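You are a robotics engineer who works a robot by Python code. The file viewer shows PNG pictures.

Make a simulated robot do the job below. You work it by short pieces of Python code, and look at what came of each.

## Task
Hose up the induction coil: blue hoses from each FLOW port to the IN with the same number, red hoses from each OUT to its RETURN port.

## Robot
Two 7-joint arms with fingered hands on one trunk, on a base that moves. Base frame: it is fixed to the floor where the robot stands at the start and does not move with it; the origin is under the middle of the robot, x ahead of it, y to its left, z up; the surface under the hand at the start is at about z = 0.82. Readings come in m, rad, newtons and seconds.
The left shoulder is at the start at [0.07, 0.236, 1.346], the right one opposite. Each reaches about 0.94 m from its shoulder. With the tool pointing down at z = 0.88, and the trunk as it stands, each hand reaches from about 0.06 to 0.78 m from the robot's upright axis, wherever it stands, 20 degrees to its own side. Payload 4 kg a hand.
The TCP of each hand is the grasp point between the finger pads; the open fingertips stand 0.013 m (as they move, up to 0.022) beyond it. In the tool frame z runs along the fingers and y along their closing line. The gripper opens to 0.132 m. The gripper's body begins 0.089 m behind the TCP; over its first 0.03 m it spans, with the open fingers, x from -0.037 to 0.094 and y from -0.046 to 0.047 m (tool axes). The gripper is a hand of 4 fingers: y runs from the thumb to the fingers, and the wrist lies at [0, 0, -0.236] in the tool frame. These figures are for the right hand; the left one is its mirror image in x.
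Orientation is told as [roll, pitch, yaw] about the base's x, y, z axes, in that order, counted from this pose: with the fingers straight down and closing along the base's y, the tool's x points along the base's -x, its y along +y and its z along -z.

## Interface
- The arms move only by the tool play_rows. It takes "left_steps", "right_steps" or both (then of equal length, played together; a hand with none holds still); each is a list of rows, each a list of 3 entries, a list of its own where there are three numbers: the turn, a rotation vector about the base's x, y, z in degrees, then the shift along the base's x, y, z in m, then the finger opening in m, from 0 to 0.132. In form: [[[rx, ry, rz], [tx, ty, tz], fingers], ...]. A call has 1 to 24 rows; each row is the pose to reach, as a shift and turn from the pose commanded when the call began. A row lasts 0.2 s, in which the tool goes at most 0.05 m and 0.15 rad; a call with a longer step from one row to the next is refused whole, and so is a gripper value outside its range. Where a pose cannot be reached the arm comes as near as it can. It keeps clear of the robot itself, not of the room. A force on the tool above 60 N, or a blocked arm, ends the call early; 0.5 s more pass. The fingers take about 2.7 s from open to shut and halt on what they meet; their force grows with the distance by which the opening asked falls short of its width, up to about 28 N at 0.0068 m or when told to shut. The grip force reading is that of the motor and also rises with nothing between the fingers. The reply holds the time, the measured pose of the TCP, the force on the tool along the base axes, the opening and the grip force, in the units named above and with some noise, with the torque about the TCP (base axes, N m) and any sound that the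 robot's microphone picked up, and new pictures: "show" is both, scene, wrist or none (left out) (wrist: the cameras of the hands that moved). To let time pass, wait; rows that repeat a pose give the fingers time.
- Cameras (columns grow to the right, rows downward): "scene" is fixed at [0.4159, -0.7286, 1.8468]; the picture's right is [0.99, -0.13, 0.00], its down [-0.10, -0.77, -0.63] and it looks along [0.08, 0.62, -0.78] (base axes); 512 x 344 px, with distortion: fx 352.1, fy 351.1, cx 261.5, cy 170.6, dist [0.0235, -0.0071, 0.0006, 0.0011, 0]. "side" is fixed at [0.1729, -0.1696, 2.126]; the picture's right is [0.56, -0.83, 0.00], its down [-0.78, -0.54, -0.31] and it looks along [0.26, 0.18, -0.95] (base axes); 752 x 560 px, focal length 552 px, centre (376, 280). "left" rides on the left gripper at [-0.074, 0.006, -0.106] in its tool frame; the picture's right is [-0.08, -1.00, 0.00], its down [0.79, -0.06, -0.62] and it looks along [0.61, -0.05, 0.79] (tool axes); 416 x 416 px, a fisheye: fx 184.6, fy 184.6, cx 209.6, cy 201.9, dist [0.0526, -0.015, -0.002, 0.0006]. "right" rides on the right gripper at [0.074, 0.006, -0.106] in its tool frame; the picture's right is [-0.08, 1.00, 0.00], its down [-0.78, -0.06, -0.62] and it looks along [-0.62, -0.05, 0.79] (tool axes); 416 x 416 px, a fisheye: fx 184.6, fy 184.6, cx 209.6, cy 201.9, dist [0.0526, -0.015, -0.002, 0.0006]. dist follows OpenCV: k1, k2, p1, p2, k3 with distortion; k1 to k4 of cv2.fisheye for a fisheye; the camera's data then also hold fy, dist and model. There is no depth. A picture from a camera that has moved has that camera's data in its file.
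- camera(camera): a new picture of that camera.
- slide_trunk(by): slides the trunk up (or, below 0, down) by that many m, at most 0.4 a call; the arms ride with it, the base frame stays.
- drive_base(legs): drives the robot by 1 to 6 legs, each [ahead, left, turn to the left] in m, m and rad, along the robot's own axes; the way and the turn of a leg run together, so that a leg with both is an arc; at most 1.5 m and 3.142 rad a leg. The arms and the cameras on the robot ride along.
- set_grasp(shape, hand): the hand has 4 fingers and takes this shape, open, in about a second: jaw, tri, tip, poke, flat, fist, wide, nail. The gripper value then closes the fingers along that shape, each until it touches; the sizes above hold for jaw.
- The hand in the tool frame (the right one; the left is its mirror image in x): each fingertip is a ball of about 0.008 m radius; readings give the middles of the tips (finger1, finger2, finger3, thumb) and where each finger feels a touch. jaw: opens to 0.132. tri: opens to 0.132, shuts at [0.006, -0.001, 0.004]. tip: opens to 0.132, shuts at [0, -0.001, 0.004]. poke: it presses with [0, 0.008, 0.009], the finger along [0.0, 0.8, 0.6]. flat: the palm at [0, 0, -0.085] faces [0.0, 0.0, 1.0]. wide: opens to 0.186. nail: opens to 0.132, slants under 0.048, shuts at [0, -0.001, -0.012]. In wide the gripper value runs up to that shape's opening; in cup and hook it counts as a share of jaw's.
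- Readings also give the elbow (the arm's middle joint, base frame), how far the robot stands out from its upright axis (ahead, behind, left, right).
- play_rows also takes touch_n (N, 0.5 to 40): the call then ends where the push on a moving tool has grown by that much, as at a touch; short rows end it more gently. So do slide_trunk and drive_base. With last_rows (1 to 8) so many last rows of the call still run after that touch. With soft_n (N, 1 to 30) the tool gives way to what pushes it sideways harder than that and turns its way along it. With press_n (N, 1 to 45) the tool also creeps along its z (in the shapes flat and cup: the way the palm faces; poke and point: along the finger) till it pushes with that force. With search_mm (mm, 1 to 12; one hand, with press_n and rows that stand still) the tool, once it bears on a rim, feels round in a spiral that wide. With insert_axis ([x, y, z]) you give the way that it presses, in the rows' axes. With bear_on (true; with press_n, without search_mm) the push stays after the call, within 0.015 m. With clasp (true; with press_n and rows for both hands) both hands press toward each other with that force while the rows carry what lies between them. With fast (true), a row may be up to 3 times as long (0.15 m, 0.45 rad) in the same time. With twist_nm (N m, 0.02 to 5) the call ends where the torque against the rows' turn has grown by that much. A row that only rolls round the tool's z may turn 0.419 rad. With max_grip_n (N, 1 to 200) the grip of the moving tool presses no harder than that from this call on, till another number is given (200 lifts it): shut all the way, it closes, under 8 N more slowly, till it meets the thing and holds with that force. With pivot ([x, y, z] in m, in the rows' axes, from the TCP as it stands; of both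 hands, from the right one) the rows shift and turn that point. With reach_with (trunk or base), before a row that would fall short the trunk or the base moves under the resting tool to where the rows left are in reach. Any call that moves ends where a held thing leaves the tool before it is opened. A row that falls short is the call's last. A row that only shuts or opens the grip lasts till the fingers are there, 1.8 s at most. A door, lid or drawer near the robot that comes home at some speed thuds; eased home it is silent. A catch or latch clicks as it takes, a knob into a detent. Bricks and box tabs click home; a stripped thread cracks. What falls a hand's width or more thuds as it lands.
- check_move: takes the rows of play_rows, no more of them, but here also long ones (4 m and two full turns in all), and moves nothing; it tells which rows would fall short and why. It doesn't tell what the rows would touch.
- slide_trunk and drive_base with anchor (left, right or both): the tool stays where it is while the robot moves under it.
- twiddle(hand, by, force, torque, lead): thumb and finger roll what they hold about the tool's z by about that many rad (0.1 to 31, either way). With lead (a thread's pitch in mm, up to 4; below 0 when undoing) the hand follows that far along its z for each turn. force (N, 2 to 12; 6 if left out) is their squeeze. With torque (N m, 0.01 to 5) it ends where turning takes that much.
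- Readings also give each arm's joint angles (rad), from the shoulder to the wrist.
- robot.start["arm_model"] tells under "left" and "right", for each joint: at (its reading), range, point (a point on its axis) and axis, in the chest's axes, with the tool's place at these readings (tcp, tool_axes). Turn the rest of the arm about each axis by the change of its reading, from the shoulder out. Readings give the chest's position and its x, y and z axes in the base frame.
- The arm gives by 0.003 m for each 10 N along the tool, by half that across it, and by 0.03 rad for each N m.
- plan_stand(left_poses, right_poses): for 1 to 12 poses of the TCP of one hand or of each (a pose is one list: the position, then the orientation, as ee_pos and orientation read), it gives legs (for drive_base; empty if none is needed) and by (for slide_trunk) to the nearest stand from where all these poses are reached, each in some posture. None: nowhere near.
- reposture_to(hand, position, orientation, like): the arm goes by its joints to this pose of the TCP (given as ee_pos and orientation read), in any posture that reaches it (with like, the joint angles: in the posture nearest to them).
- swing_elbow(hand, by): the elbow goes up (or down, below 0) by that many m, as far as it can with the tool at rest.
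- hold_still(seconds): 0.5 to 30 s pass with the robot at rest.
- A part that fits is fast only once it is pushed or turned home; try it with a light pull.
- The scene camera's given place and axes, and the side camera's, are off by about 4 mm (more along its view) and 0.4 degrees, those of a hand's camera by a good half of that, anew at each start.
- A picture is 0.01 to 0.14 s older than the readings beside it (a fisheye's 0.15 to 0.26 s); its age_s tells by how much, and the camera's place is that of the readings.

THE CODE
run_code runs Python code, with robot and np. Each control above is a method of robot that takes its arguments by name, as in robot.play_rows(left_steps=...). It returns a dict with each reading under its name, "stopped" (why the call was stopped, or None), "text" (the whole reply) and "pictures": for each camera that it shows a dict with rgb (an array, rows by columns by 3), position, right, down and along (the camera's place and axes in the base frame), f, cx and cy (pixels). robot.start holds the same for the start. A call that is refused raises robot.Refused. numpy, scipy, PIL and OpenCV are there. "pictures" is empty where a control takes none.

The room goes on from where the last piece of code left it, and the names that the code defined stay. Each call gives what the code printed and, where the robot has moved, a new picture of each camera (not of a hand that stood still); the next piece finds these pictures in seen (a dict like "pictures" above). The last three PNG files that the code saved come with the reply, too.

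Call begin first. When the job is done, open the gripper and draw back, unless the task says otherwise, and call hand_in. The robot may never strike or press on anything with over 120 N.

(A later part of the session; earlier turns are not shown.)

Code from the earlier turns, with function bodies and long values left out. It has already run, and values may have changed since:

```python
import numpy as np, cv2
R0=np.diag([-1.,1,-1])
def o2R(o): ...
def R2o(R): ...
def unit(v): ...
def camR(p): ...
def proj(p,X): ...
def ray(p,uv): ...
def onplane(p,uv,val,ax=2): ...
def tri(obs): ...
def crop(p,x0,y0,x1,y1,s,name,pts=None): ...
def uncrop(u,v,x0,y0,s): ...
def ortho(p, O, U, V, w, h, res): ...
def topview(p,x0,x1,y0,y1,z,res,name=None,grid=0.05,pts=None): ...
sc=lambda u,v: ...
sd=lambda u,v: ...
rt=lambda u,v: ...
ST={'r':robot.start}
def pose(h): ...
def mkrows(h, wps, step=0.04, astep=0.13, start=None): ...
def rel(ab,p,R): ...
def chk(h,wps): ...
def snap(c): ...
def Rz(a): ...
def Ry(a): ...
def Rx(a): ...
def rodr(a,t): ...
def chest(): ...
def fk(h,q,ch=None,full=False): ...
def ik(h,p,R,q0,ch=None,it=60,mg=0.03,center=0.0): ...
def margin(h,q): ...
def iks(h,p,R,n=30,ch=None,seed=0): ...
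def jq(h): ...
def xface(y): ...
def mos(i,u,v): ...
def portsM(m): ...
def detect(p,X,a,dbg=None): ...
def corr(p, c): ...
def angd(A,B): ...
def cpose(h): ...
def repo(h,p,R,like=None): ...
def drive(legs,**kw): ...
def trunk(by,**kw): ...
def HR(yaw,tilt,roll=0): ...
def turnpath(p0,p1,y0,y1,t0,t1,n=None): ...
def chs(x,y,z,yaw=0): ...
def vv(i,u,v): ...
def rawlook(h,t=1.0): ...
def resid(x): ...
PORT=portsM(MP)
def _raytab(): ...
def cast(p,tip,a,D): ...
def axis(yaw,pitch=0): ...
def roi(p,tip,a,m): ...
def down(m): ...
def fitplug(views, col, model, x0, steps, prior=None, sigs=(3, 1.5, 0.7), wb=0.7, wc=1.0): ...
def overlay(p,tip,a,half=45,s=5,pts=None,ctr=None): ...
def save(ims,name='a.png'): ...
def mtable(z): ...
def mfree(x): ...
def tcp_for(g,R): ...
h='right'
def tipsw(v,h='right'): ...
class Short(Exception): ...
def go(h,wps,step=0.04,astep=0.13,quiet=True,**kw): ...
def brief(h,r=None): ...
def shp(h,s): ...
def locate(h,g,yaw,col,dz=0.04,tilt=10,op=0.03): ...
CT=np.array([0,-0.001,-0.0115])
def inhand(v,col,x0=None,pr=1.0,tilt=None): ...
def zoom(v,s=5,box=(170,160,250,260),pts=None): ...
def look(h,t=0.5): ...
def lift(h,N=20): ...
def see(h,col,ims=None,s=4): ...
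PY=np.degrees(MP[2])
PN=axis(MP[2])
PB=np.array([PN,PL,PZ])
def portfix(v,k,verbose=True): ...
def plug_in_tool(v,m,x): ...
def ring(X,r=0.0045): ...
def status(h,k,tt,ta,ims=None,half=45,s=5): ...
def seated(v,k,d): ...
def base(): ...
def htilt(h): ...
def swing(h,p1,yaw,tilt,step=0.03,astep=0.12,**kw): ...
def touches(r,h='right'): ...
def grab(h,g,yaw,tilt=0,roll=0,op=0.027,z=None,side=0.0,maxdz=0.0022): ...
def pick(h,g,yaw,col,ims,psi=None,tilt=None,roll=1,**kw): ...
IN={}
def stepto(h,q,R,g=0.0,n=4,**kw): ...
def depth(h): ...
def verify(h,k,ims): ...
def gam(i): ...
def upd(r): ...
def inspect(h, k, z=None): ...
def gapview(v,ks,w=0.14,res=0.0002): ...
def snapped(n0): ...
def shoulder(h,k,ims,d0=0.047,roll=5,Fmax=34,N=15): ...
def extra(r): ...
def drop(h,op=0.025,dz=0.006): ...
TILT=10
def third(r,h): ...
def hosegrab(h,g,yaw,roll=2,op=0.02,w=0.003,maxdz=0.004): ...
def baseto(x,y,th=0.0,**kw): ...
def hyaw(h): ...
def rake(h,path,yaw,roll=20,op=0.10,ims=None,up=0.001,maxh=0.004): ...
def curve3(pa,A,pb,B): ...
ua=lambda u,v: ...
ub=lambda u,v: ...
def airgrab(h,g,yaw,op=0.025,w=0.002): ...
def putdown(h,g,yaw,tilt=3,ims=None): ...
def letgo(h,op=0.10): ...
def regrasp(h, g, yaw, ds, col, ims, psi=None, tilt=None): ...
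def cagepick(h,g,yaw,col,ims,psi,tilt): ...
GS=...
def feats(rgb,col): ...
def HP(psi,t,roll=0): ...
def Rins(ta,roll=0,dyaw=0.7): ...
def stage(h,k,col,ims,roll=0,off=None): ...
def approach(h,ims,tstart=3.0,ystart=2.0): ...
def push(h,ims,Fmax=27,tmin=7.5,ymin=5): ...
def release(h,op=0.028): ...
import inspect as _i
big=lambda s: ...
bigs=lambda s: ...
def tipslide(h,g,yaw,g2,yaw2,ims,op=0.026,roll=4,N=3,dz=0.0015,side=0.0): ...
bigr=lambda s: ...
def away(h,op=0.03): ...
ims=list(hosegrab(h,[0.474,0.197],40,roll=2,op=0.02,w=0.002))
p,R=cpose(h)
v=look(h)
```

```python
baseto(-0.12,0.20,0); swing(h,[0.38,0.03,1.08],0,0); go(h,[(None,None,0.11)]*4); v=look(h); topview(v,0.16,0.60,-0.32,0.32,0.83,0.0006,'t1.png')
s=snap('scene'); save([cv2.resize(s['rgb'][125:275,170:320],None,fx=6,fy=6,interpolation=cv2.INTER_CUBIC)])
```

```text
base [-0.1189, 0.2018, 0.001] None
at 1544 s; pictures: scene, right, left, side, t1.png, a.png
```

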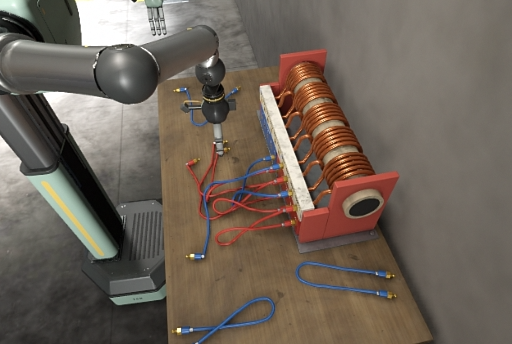

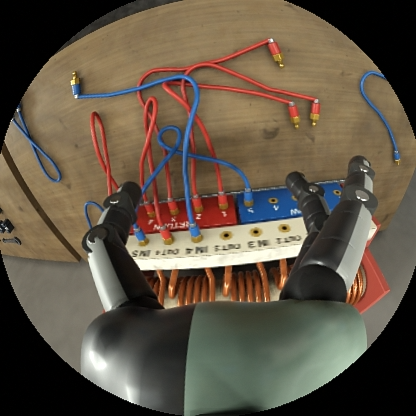

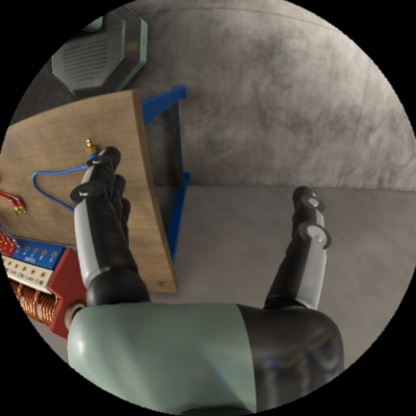

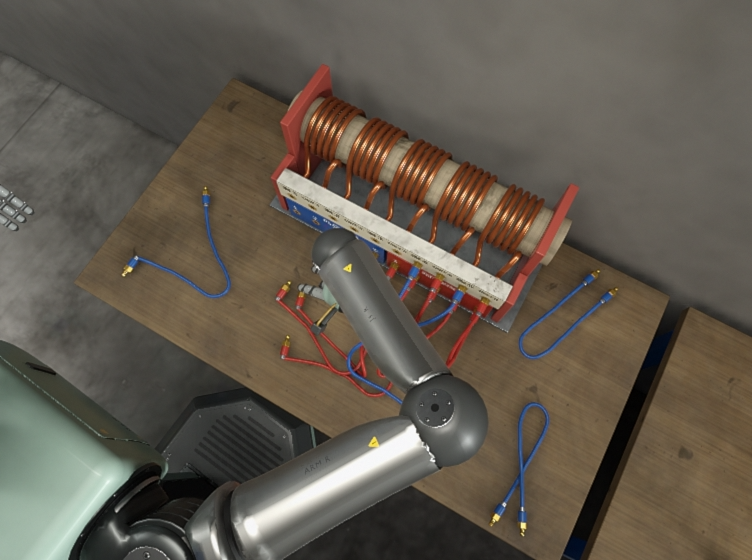

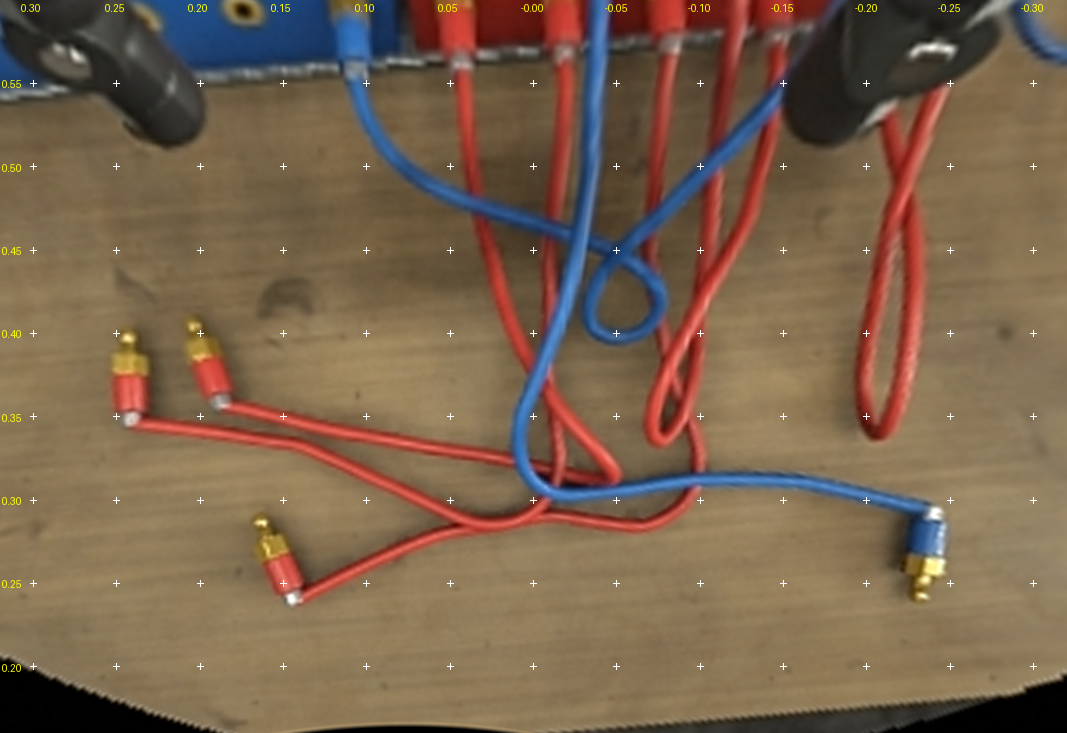

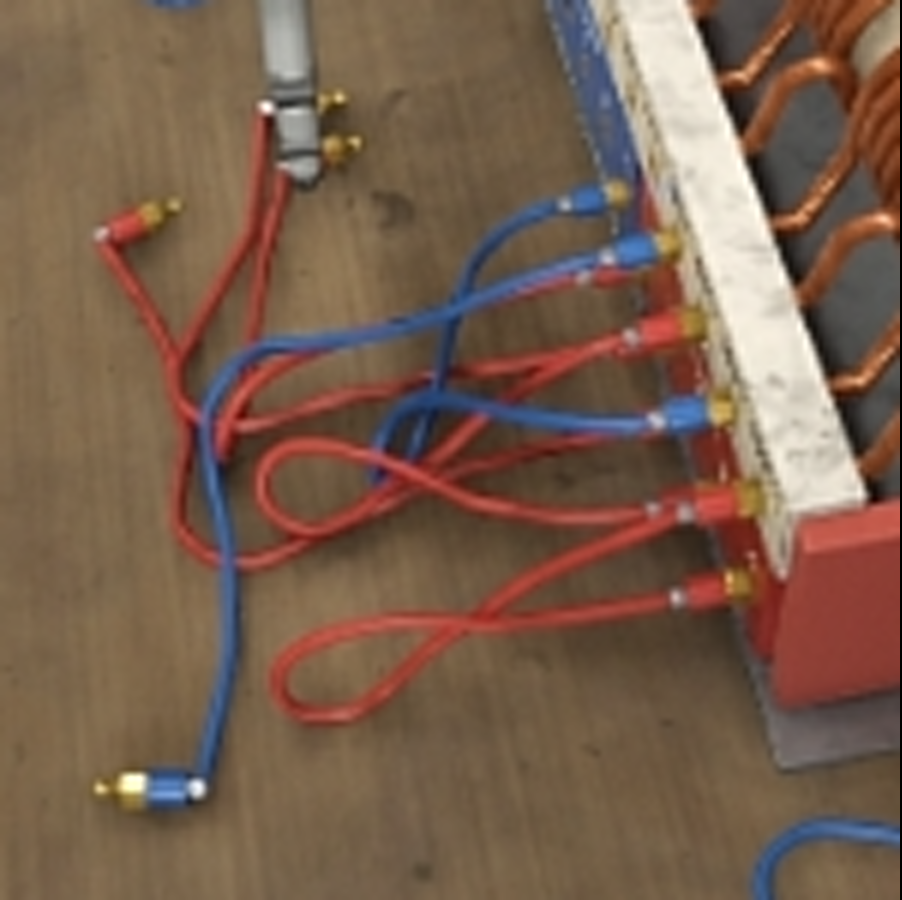

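```python
go(h,[(None,None,0.03)]*4); swing(h,[0.33,-0.05,1.05],90,0); baseto(-0.12,0.05,0); swing(h,[0.285,-0.235,0.98],175,0)
ims=[]; v,xa,m=pick(h,[0.281,-0.237],174,'b',ims,roll=1.5,psi=7); print(plug_in_tool(v,m,xa)); save(ims)
```

```text
base [-0.1176, 0.047, 0.002] None
located [ 0.2798 -0.2347] 172.2 cost 101
   >> stopped in row 10 (right hand): touch
  down at dz 0.5 ['right_touch: [-, -, -, [0.0064, -0.0182, -0.0039]]']
  shut w 0.0188 ['right_touch: [[0.0238, 0.0991, -0.0046], [0.0, 0.0093, -0.013], -, [0.0004, -0.0129, -0.0106]]']
  held w 0.0151 gf 8.9
  in hand [-1.8 -1.5 -0.3] [-4.9 -1.9] 177
(array([-0.0401, -0.0061, -0.0027]), array([-0.975 , -0.0848,  0.2056]))
at 1567 s; pictures: scene, right, left, side, a.png
```

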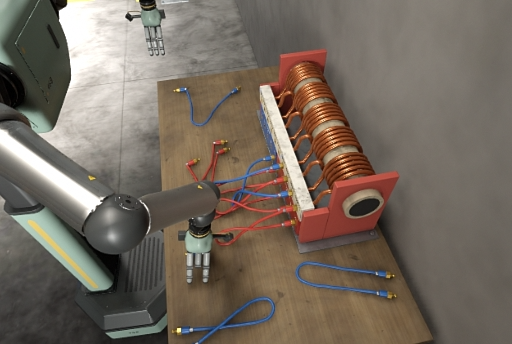

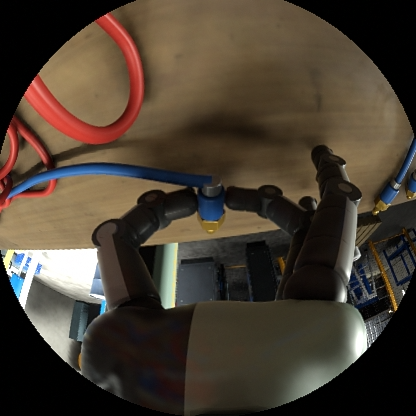

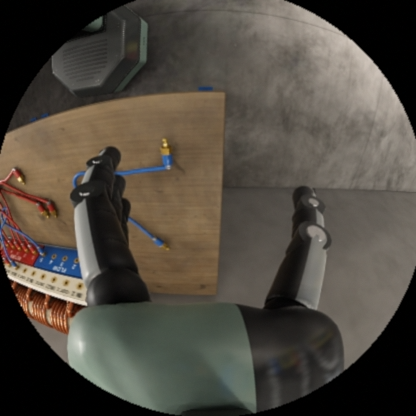

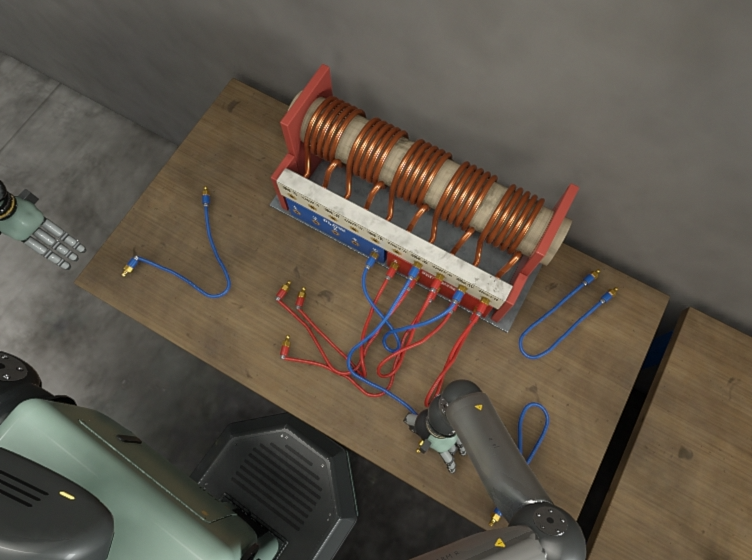

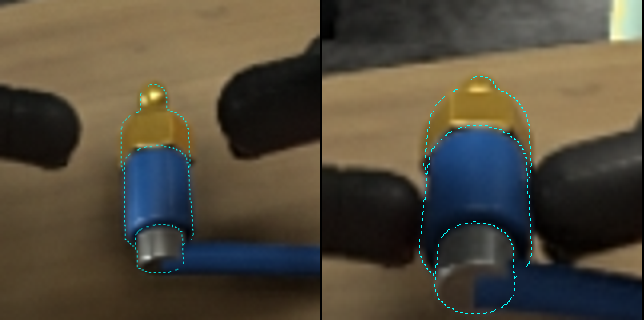

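```python
swing(h,[0.24,-0.2,0.95],178,10,step=0.015); r=go(h,[(None,None,0.0)]*3,max_grip_n=22); print(r[h+'_grip_force'])
swing(h,[0.20,-0.15,0.98],175,10,step=0.02); baseto(-0.14,0.32,0); print(pose(h)[0])
swing(h,[0.25,0.2,0.98],110,10,step=0.02); s1=snap('scene'); swing(h,[0.36,0.18,0.96],10,10,step=0.02); baseto(-0.11,0.32,0); s2=snap('scene')
bigl=lambda s: cv2.resize(s['rgb'][90:240,150:320],None,fx=3,fy=3,interpolation=cv2.INTER_CUBIC)
ims=[]; xa=stage(h,3,'b',ims); approach(h,ims); print(touches(ST['r'],h)); save([bigl(s1),bigl(s2)]+ims)
```

```text
10.4
base [-0.144, 0.3229, -0.004] None
[0.1776 0.127  0.9828]
base [-0.106, 0.3221, -0.002] None
  in hand [-5.6 -2.  -0.3] [-4.6 -9.2] 287
  hand yaw,tilt [ 5.3 19.2] -> [ 5.3 19.2]
  ports [2, 10, 15] shift(n,l,z) mm [ 0.2 -0.2  0.3] res 0.14
  tip-port (n,l,z) mm [-15.1  -0.   -0.6] axis [ 1.     0.014 -0.002] F [-0.2  0.1 -0.4] ee-cam [-1.5 -0.4 -0.5] cmd-cam [-0.1  0.2  0.2]
  ports [0, 10, 15] shift(n,l,z) mm [-0.7 -0.4 -0.1] res 0.1
  tip-port (n,l,z) mm [-4.4 -1.5 -1. ] axis [ 1.     0.015 -0.003] F [-0.3 -0.2 -0.2] ee-cam [-0.3 -1.   2. ] cmd-cam [0.3 2.  1.1]
['right_touch: [-, [0.0005, 0.0085, -0.0118], -, [0.0001, -0.0105, -0.0104]]']
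at 1590 s; pictures: scene, right, left, side, a.png
```

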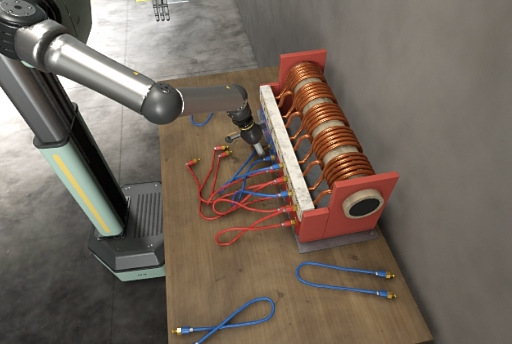

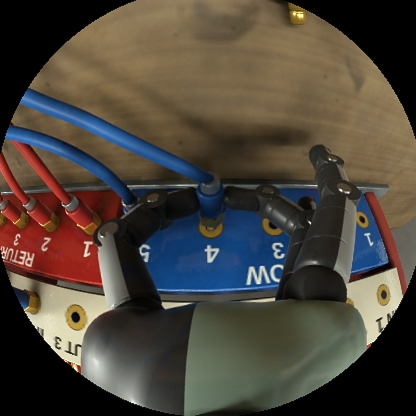

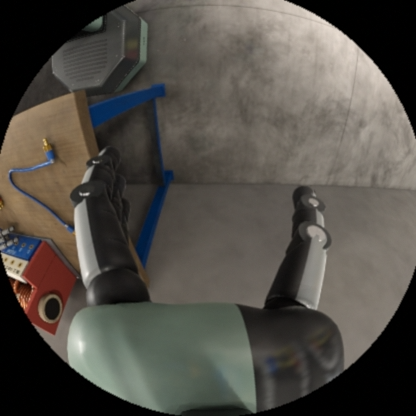

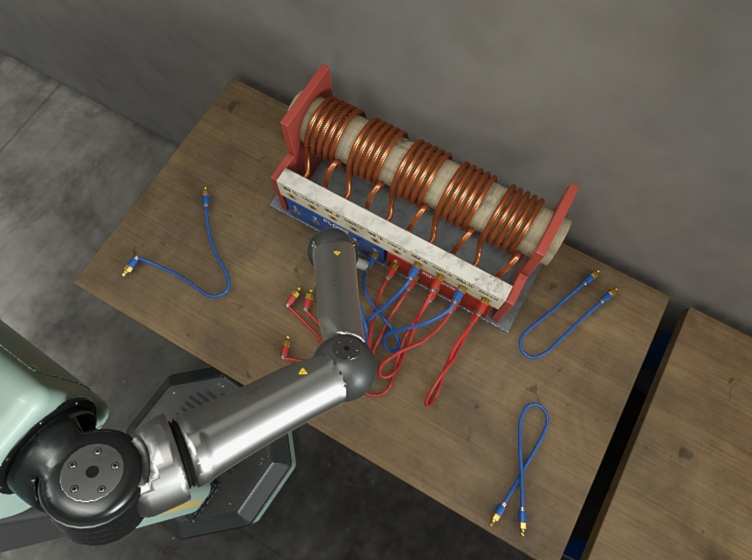

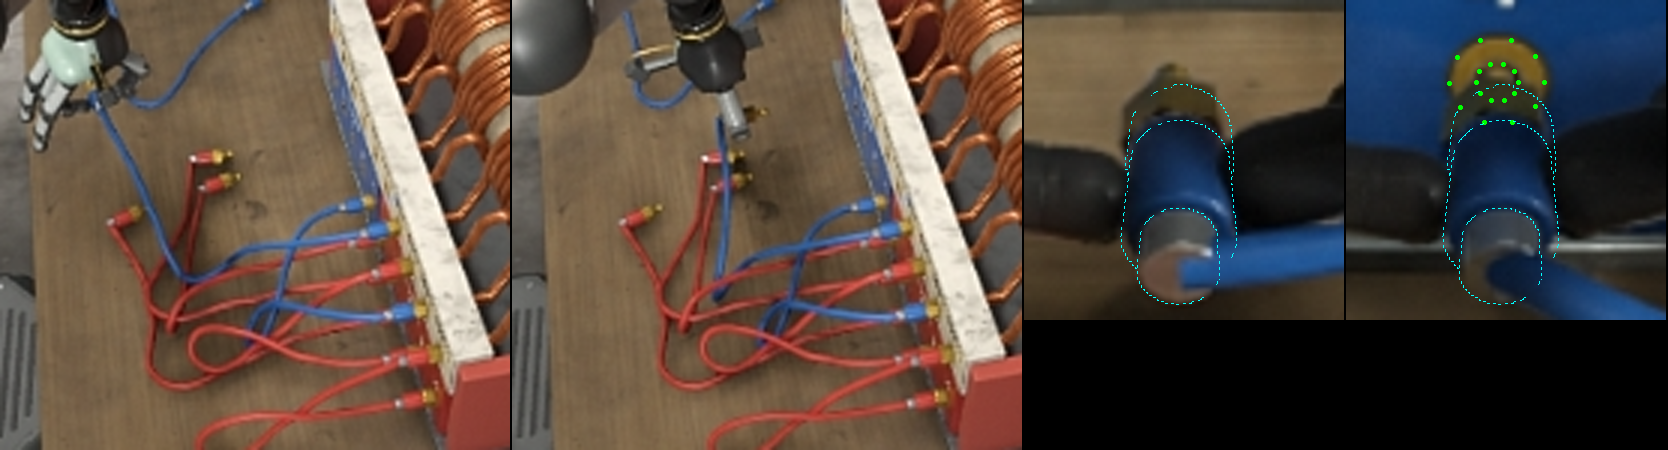

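```python
p,R=cpose(h); go(h,[(p-PN*0.02,R,None),(p-PN*0.06+[0,0,0.01],HR(PY+3,8,0),None)],step=0.012)
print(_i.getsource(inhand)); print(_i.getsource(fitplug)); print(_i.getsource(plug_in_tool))
```

```text
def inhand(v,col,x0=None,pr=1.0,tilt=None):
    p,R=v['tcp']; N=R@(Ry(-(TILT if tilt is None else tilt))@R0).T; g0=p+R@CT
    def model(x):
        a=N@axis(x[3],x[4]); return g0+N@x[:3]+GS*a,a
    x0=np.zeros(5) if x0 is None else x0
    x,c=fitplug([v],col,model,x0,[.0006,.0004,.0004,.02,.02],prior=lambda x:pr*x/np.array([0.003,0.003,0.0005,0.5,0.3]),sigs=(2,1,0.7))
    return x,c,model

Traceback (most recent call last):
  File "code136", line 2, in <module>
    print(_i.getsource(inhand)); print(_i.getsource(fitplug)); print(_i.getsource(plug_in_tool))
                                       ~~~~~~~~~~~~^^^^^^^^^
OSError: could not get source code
at 1592 s; pictures: scene, right, side
```

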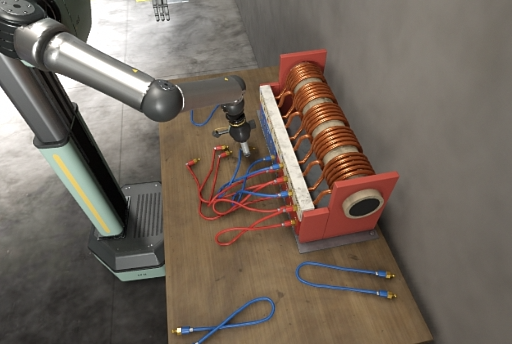

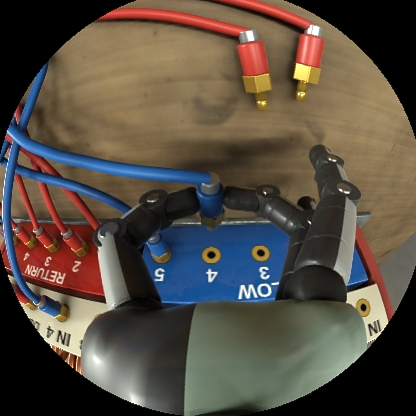

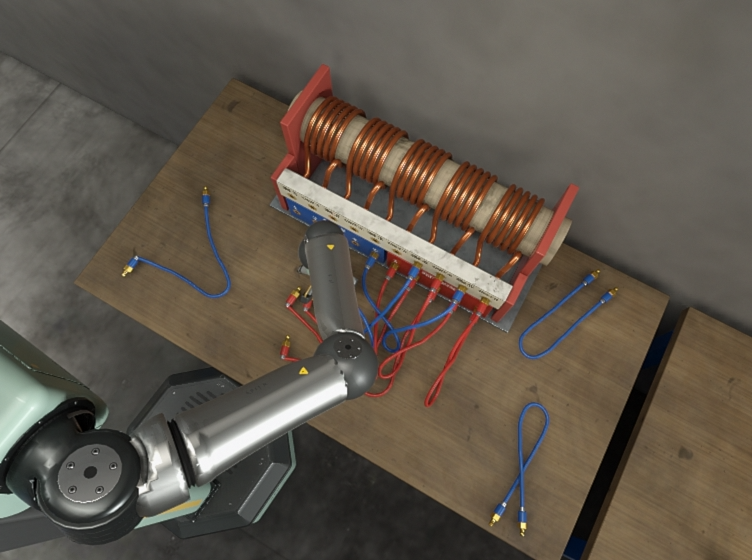

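```python
def inhand2(v,col,x0,pr=1.0,sig=(0.0012,0.002,0.0005,0.3,0.3)):
    p,R=v['tcp']; N=R@(Ry(-TILT)@R0).T; g0=p+R@CT
    def model(x):
        a=N@axis(x[3],x[4]); return g0+N@x[:3]+GS*a,a
    best=None
    for dp in (0,0.12,0.3):
        x,c=fitplug([v],col,model,np.array(x0)+[0,0,0,0,dp],[.0006,.0004,.0004,.02,.02],prior=lambda x:pr*(x-x0)/np.array(sig),sigs=(2,1,0.7))
        print('   fit',(x[:3]*1000).round(1),np.degrees(x[3:]).round(1),round(c))
        if best is None or c<best[1]: best=(x,c)
    return best[0],best[1],model
R=HR(PY+3,8,0); q=PORT[13]+PB.T@np.array([-0.03,0.025,0.04])-R@np.array([-0.0435,-0.003,-0.007]); go(h,[(q-PN*0.03,R,None),(q,R,None)],step=0.02); go(h,[(None,None,None)]*2)
v=look(h); x0=np.array([-0.0018,-0.0015,-0.0003,np.radians(-4.9),np.radians(-1.9)]); xa,c,m=inhand2(v,'b',x0); save([overlay(v,*m(xa),half=40,s=7),gam(zoom(v,7,(170,165,250,245)))]); print(plug_in_tool(v,m,xa))
```

```text
fit [-5.4 -1.9 -0.5] [-3.1 -5.1] 393
   fit [-5.5 -1.8 -0.4] [-2.9 -5. ] 396
   fit [-5.5 -1.8 -0.4] [-3.  -5.2] 398
(array([-0.036 , -0.0052, -0.0008]), array([-0.9639, -0.0537,  0.261 ]))
at 1595 s; pictures: scene, right, side, a.png
```

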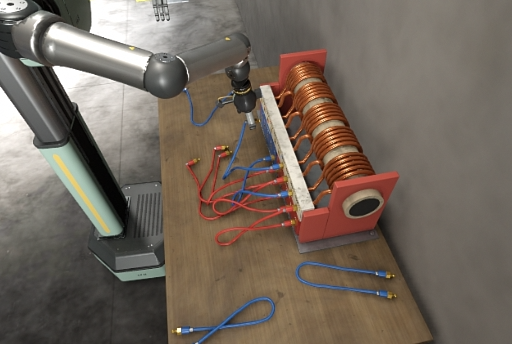

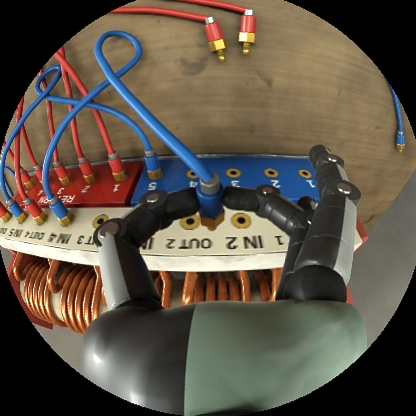

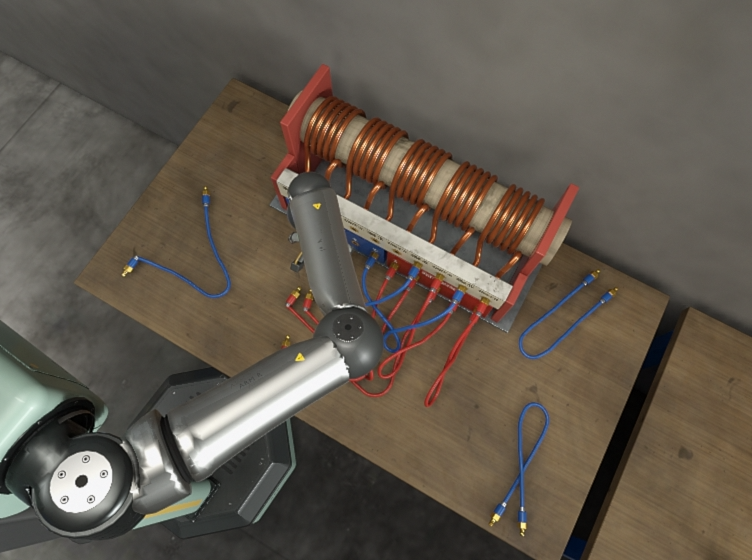

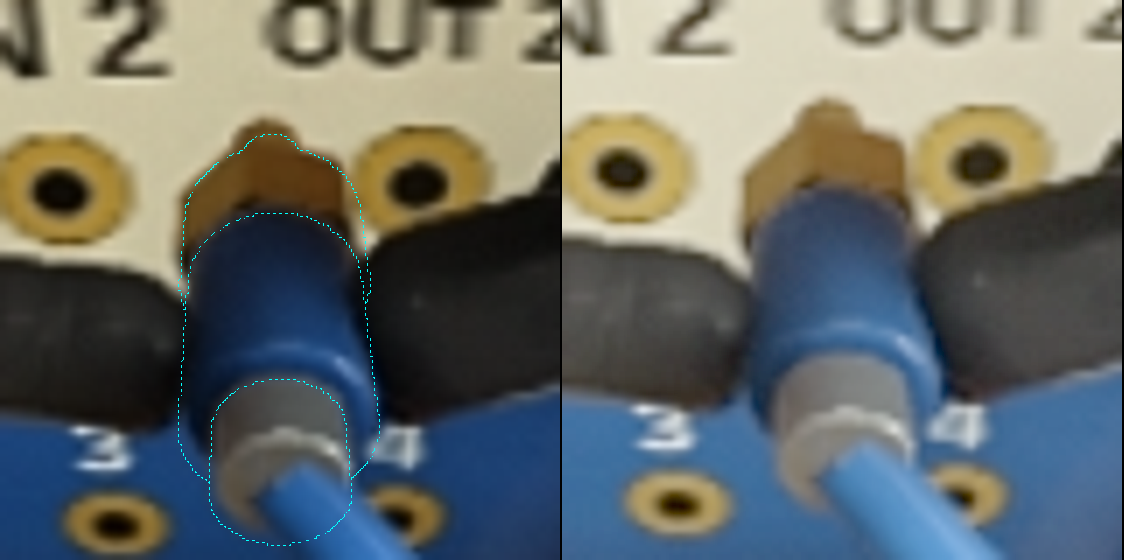

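```python
xb=xa.copy(); xb[0]=-0.0036; xb[1]=-0.0016; xb[4]=np.radians(-5.0); ims=[overlay(v,*m(xb),half=40,s=6)]
tt,ta=plug_in_tool(v,m,xb); print(tt,ta); IN.update(tt=tt,ta=ta,k=3,col='b',roll=0)
R=HR(PY+3,12,0); p,_=cpose(h); go(h,[(p-PN*0.03,R,None),(PORT[3]-PN*0.06-R@tt+[0,0,0.02],R,None)],step=0.02)
approach(h,ims); save(ims)
```

```text
[-0.0378 -0.0049 -0.0006] [-0.9645 -0.0537  0.2586]
  hand yaw,tilt [ 3.8 15. ] -> [ 3.8 15. ]
  ports [2, 3, 10, 15] shift(n,l,z) mm [-0.1 -1.2  1.5] res 0.05
  tip-port (n,l,z) mm [-15.8  -0.8  -1.1] axis [ 1.     0.015 -0.001] F [-0.  -0.  -0.7] ee-cam [-0.1 -0.2 -0.3] cmd-cam [ 0.9  2.  -0.4]
  ports [0, 15] shift(n,l,z) mm [ 0.4 -0.8  0.8] res 0.11
  tip-port (n,l,z) mm [-4.3  0.3 -1.1] axis [ 1.     0.017 -0.001] F [ 0.  -0.  -0.4] ee-cam [-0.5  0.6 -0.7] cmd-cam [-0.3  1.4  0.9]
at 1600 s; pictures: scene, right, side, a.png
```

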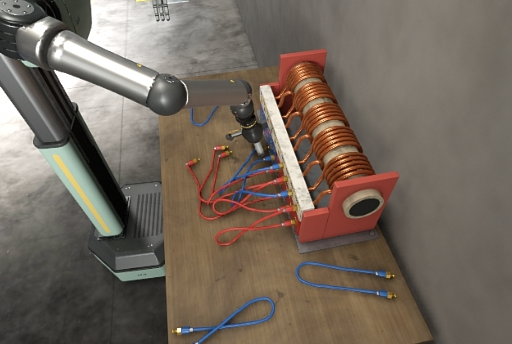

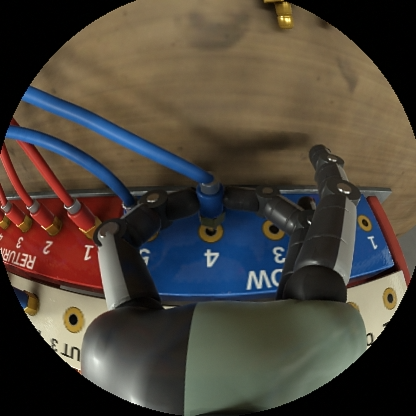

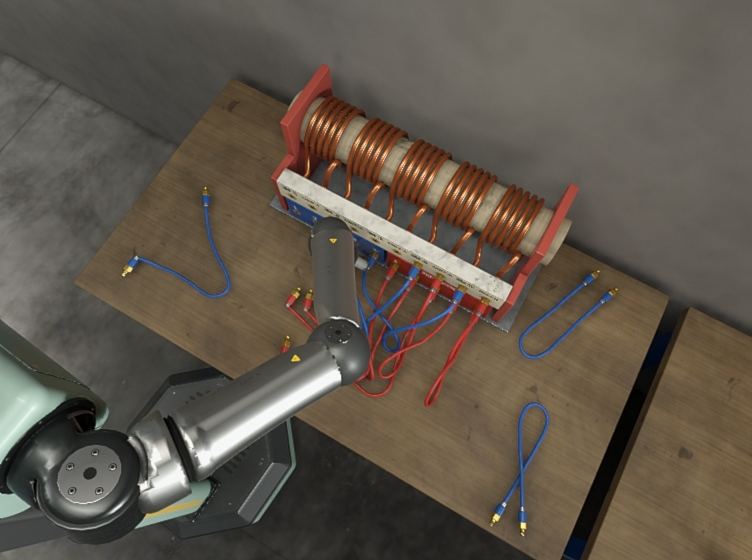

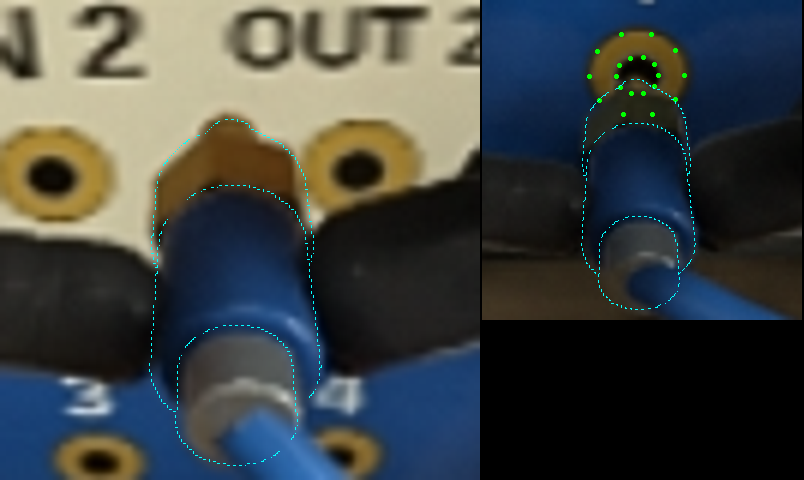

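```python
ims=[]; ok=push(h,ims); print('ok',ok)
if ok: release(h); away(h)
save(ims)
```

```text
## heard: snap
   -2:0/0/-0 1:-0/0/-0 3:-1/-1/-0 5:-4/-1/-0 7:-6/-1/-0 9:-8/-1/0 11:-6/-1/0 14:-10/-1/0 16:-13/-1/-0 18:-16/-2/1 20:-18/-2/1 21:-21/-1/2 23:-24/-1/2 25:-23/-1/1 T [-0.01, -0.16, 0.28] gf 28.5 3rd
  depth [15.4  0.2 -1.5] snap True
ok True
  released [-6.3 -0.9 -0.9] [-1.   2.7  1.3] 0.0297 ['right_touch: [-, -, -, [0.001, -0.0533, -0.0114]]']
at 1622 s; pictures: scene, right, side, a.png
```

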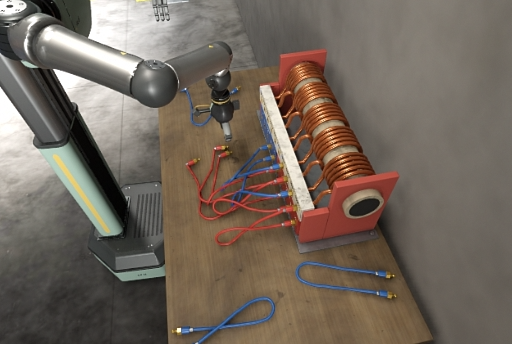

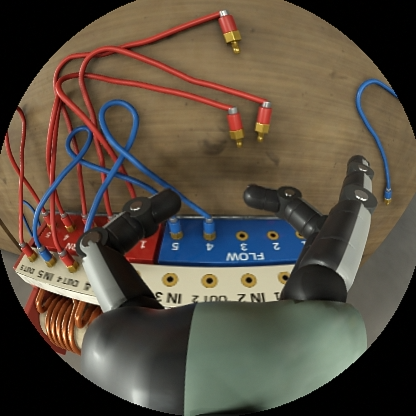

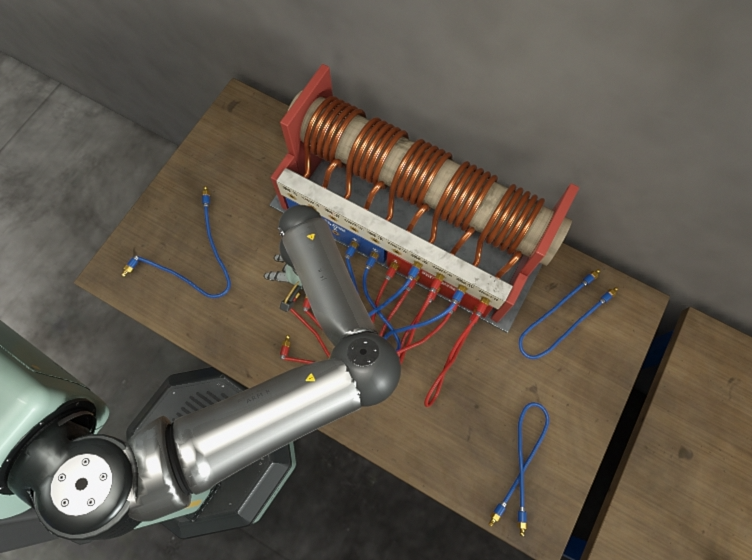

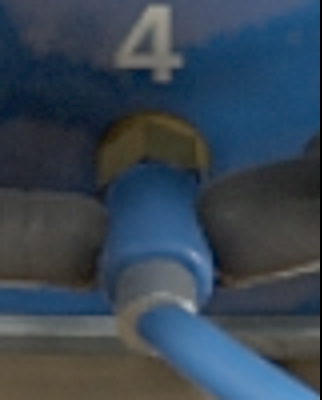

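```python
baseto(-0.15,0.30,0); swing(h,[0.25,0.147,0.93],25,0); g,yaw,o=locate(h,[0.25,0.147],22,'r',tilt=0,dz=0.05,op=0.04); v=look(h); save([o]); topview(v,0.17,0.40,0.02,0.28,0.825,0.0003,'t1.png')
```

```text
base [-0.1524, 0.2956, 0.0] None
located [0.2537 0.1472] 22.7 cost 120
at 1627 s; pictures: scene, right, left, side, a.png, t1.png
```

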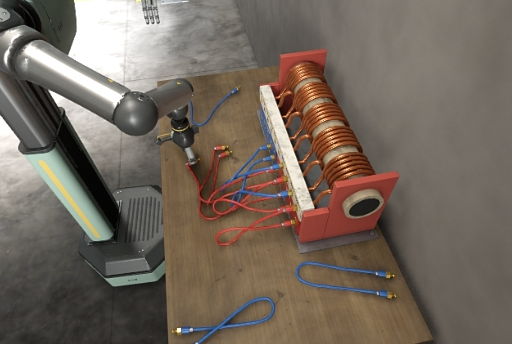

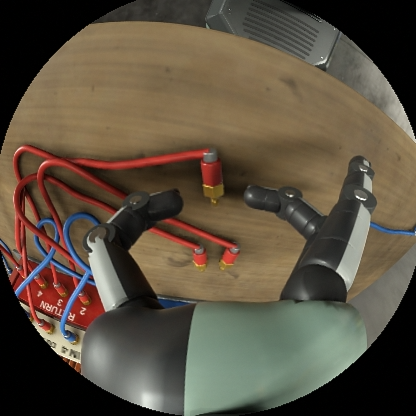

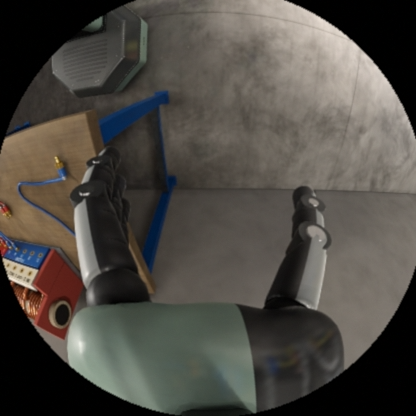

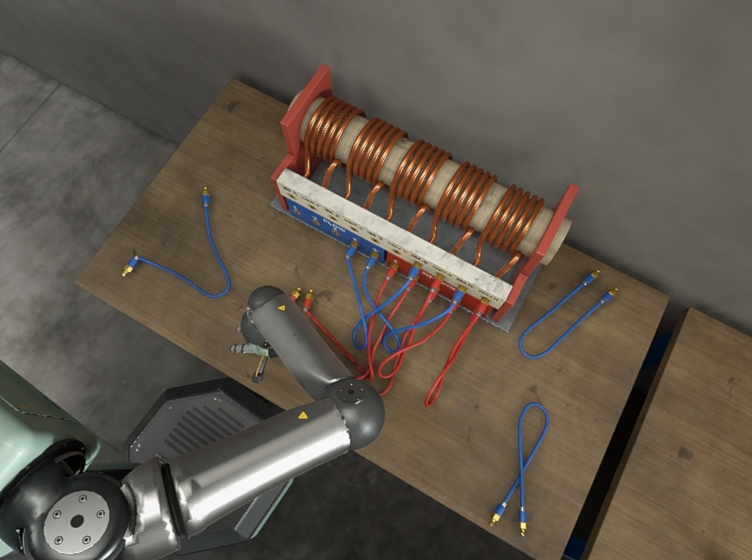

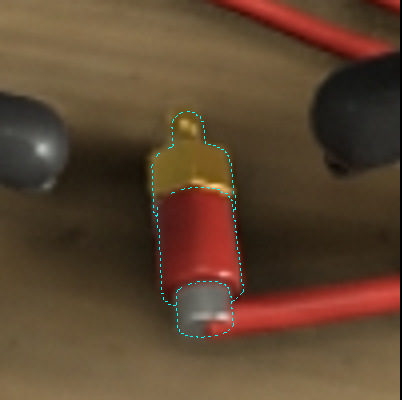

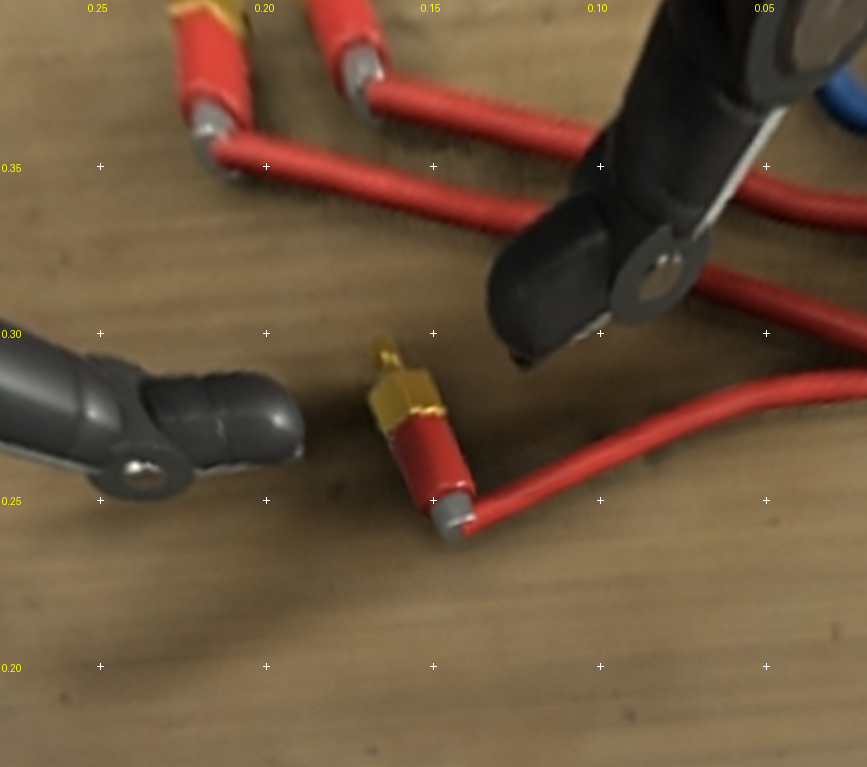

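```python
ims=[]; g2=g+0.0015*axis(np.radians(yaw))[:2]; go(h,[(None,None,0.028)]*3)
ok,v=grab(h,g2,yaw+12,TILT,roll=1.5)
if ok: lift(h); v,xa,m=see(h,'r',ims); print(plug_in_tool(v,m,xa))
else: ims.append(np.rot90(v['rgb'],2).copy())
save(ims)
```

```text
>> stopped in row 9 (right hand): touch
  down at dz -0.3 ['right_touch: [-, [0.0052, 0.0173, -0.0029], -, [0.0056, -0.0168, -0.0045]]']
  shut w 0.0178 ['right_touch: [[0.0243, 0.1003, -0.004], [0.0012, 0.0089, -0.0114], -, [-0.0011, -0.0118, -0.014]]']
  held w 0.0135 gf 8.8
  in hand [-1.2 -1.5  0.3] [-6.  -1.9] 216
(array([-0.0407, -0.007 , -0.0032]), array([-0.9731, -0.1051,  0.2048]))
at 1637 s; pictures: scene, right, side, a.png
```

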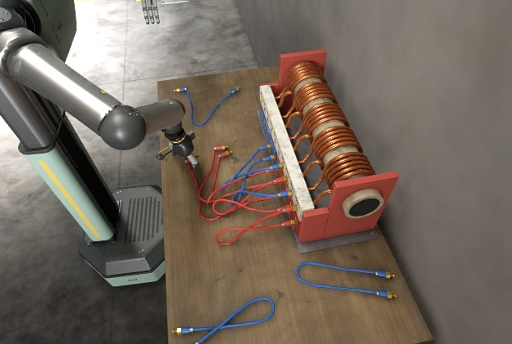

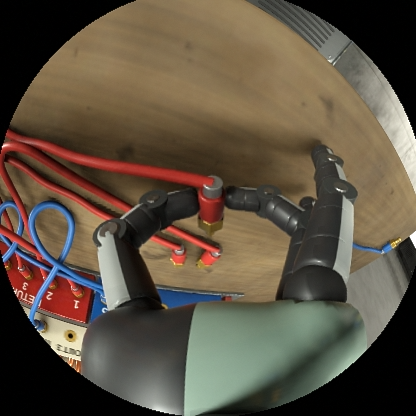

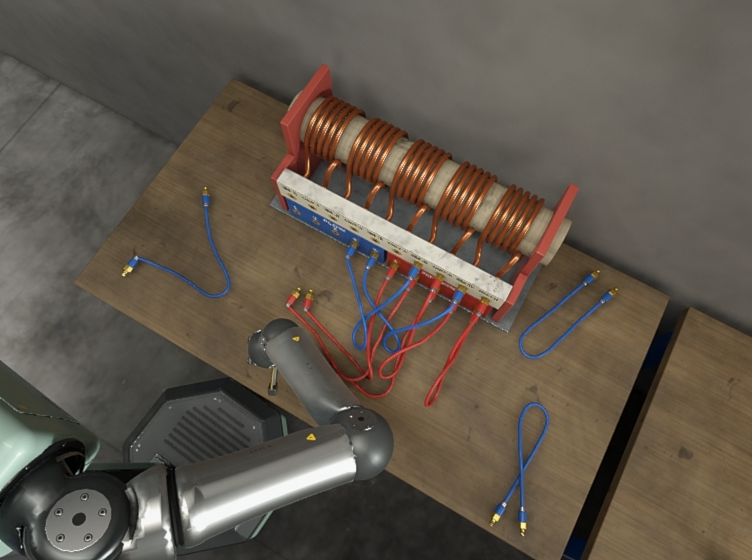

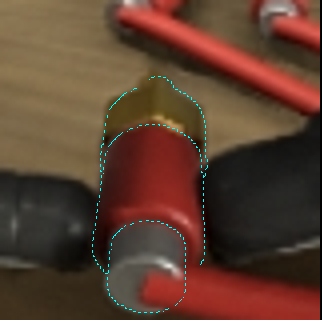

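```python
swing(h,[0.22,0.10,0.90],45,10,step=0.015); r=go(h,[(None,None,0.0)]*3,max_grip_n=22); print(r[h+'_grip_force'])
swing(h,[0.24,0.09,1.0],45,10,step=0.02); s1=snap('scene'); swing(h,[0.34,0.12,1.04],20,10,step=0.02); baseto(-0.11,0.22,0); s2=snap('scene'); print(pose(h)[0])
ims=[]; xa=stage(h,15,'r',ims); approach(h,ims); print(touches(ST['r'],h)); save([bigl(s1),bigl(s2)]+ims)
```

```text
9.5
base [-0.11, 0.2227, 0.004] None
[0.3837 0.038  1.0389]
  in hand [-0.9 -1.3  0.5] [-4.4 -0.9] 241
  hand yaw,tilt [ 5.1 10.9] -> [ 5.1 10.9]
  ports [14] shift(n,l,z) mm [ 0.3 -0.2  0.5] res 0.01
  tip-port (n,l,z) mm [-16.9   3.7   2.5] axis [ 1.     0.009 -0.001] F [-0.1  0.2 -0.2] ee-cam [ 0.5  0.3 -1. ] cmd-cam [ 1.6 -3.6 -2.9]
  ports [12, 14] shift(n,l,z) mm [-0.8  0.1 -0.2] res 0.11
  tip-port (n,l,z) mm [-3.8  1.  -1.4] axis [ 1.     0.009 -0.001] F [-0.  -0.2 -0.8] ee-cam [ 0.5 -0.1  0.3] cmd-cam [ 0.5 -0.1  0.3]
['right_touch: [-, [-0.0002, 0.0082, -0.0098], -, [-0.0009, -0.0099, -0.013]]']
at 1652 s; pictures: scene, right, left, side, a.png
```

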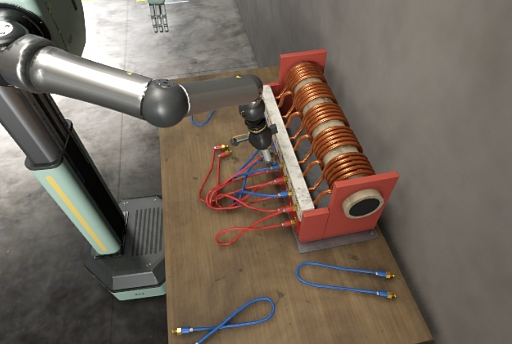

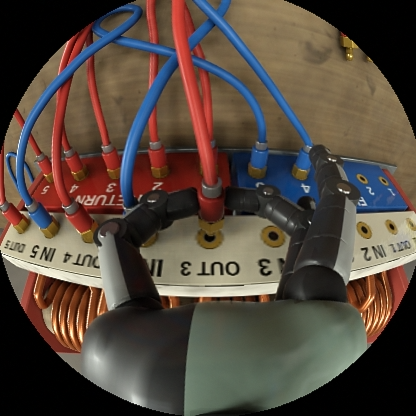

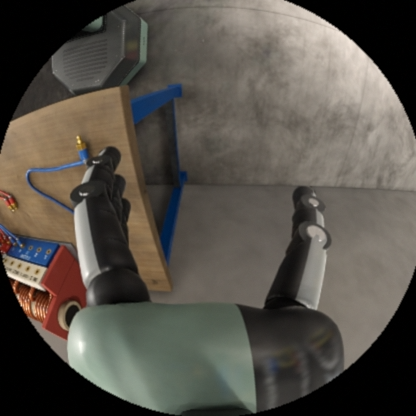

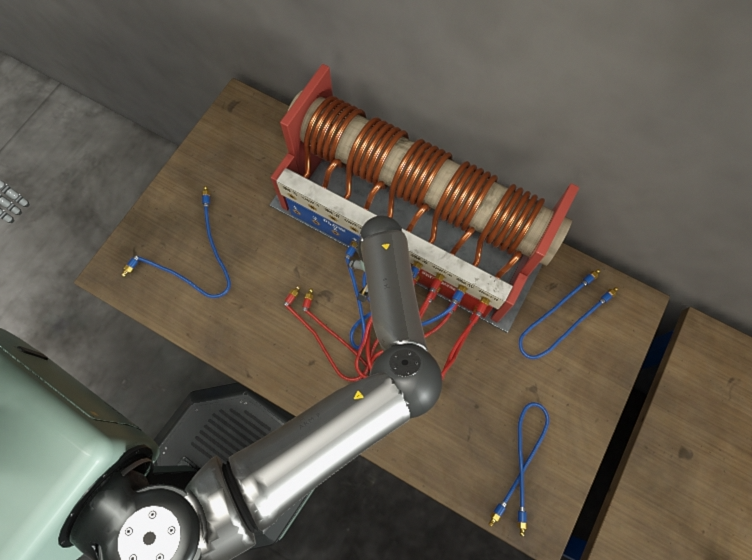

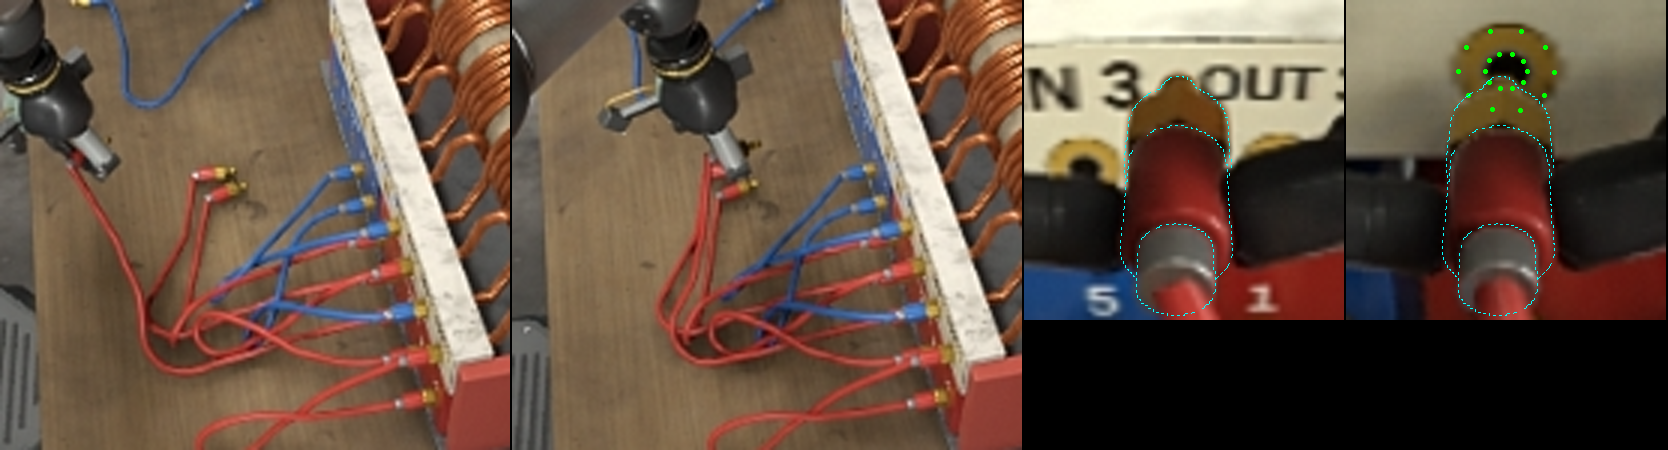

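```python
ims=[]; ok=push(h,ims); print('ok',ok)
if ok:
    release(h); away(h); baseto(-0.13,0.33,0); swing(h,[0.37,0.19,0.96],8,0); go(h,[(None,None,0.05)]*3); v=look(h); topview(v,0.18,0.56,-0.05,0.42,0.827,0.0005,'t1.png')
save(ims)
```

```text
## heard: snap
   -2:-0/0/-0 1:-0/-0/-1 3:-0/-0/-1 5:-2/1/-0 7:-4/1/-1 9:-6/0/0 11:-8/1/1 14:-7/1/0 16:-10/1/1 18:-13/1/1 20:-16/1/2 21:-18/0/1 23:-18/-0/1 T [-0.03, -0.23, 0.01] gf 27.6 3rd
  depth [16.7 -1.3 -1.5] snap True
ok True
  released [-3.3 -0.  -0.2] [-1.7  4.4  1.1] 0.0292 ['right_touch: [-, -, -, [0.0013, -0.0528, -0.0134]]']
base [-0.1319, 0.3318, -0.0] None
at 1679 s; pictures: scene, right, left, side, t1.png, a.png
```

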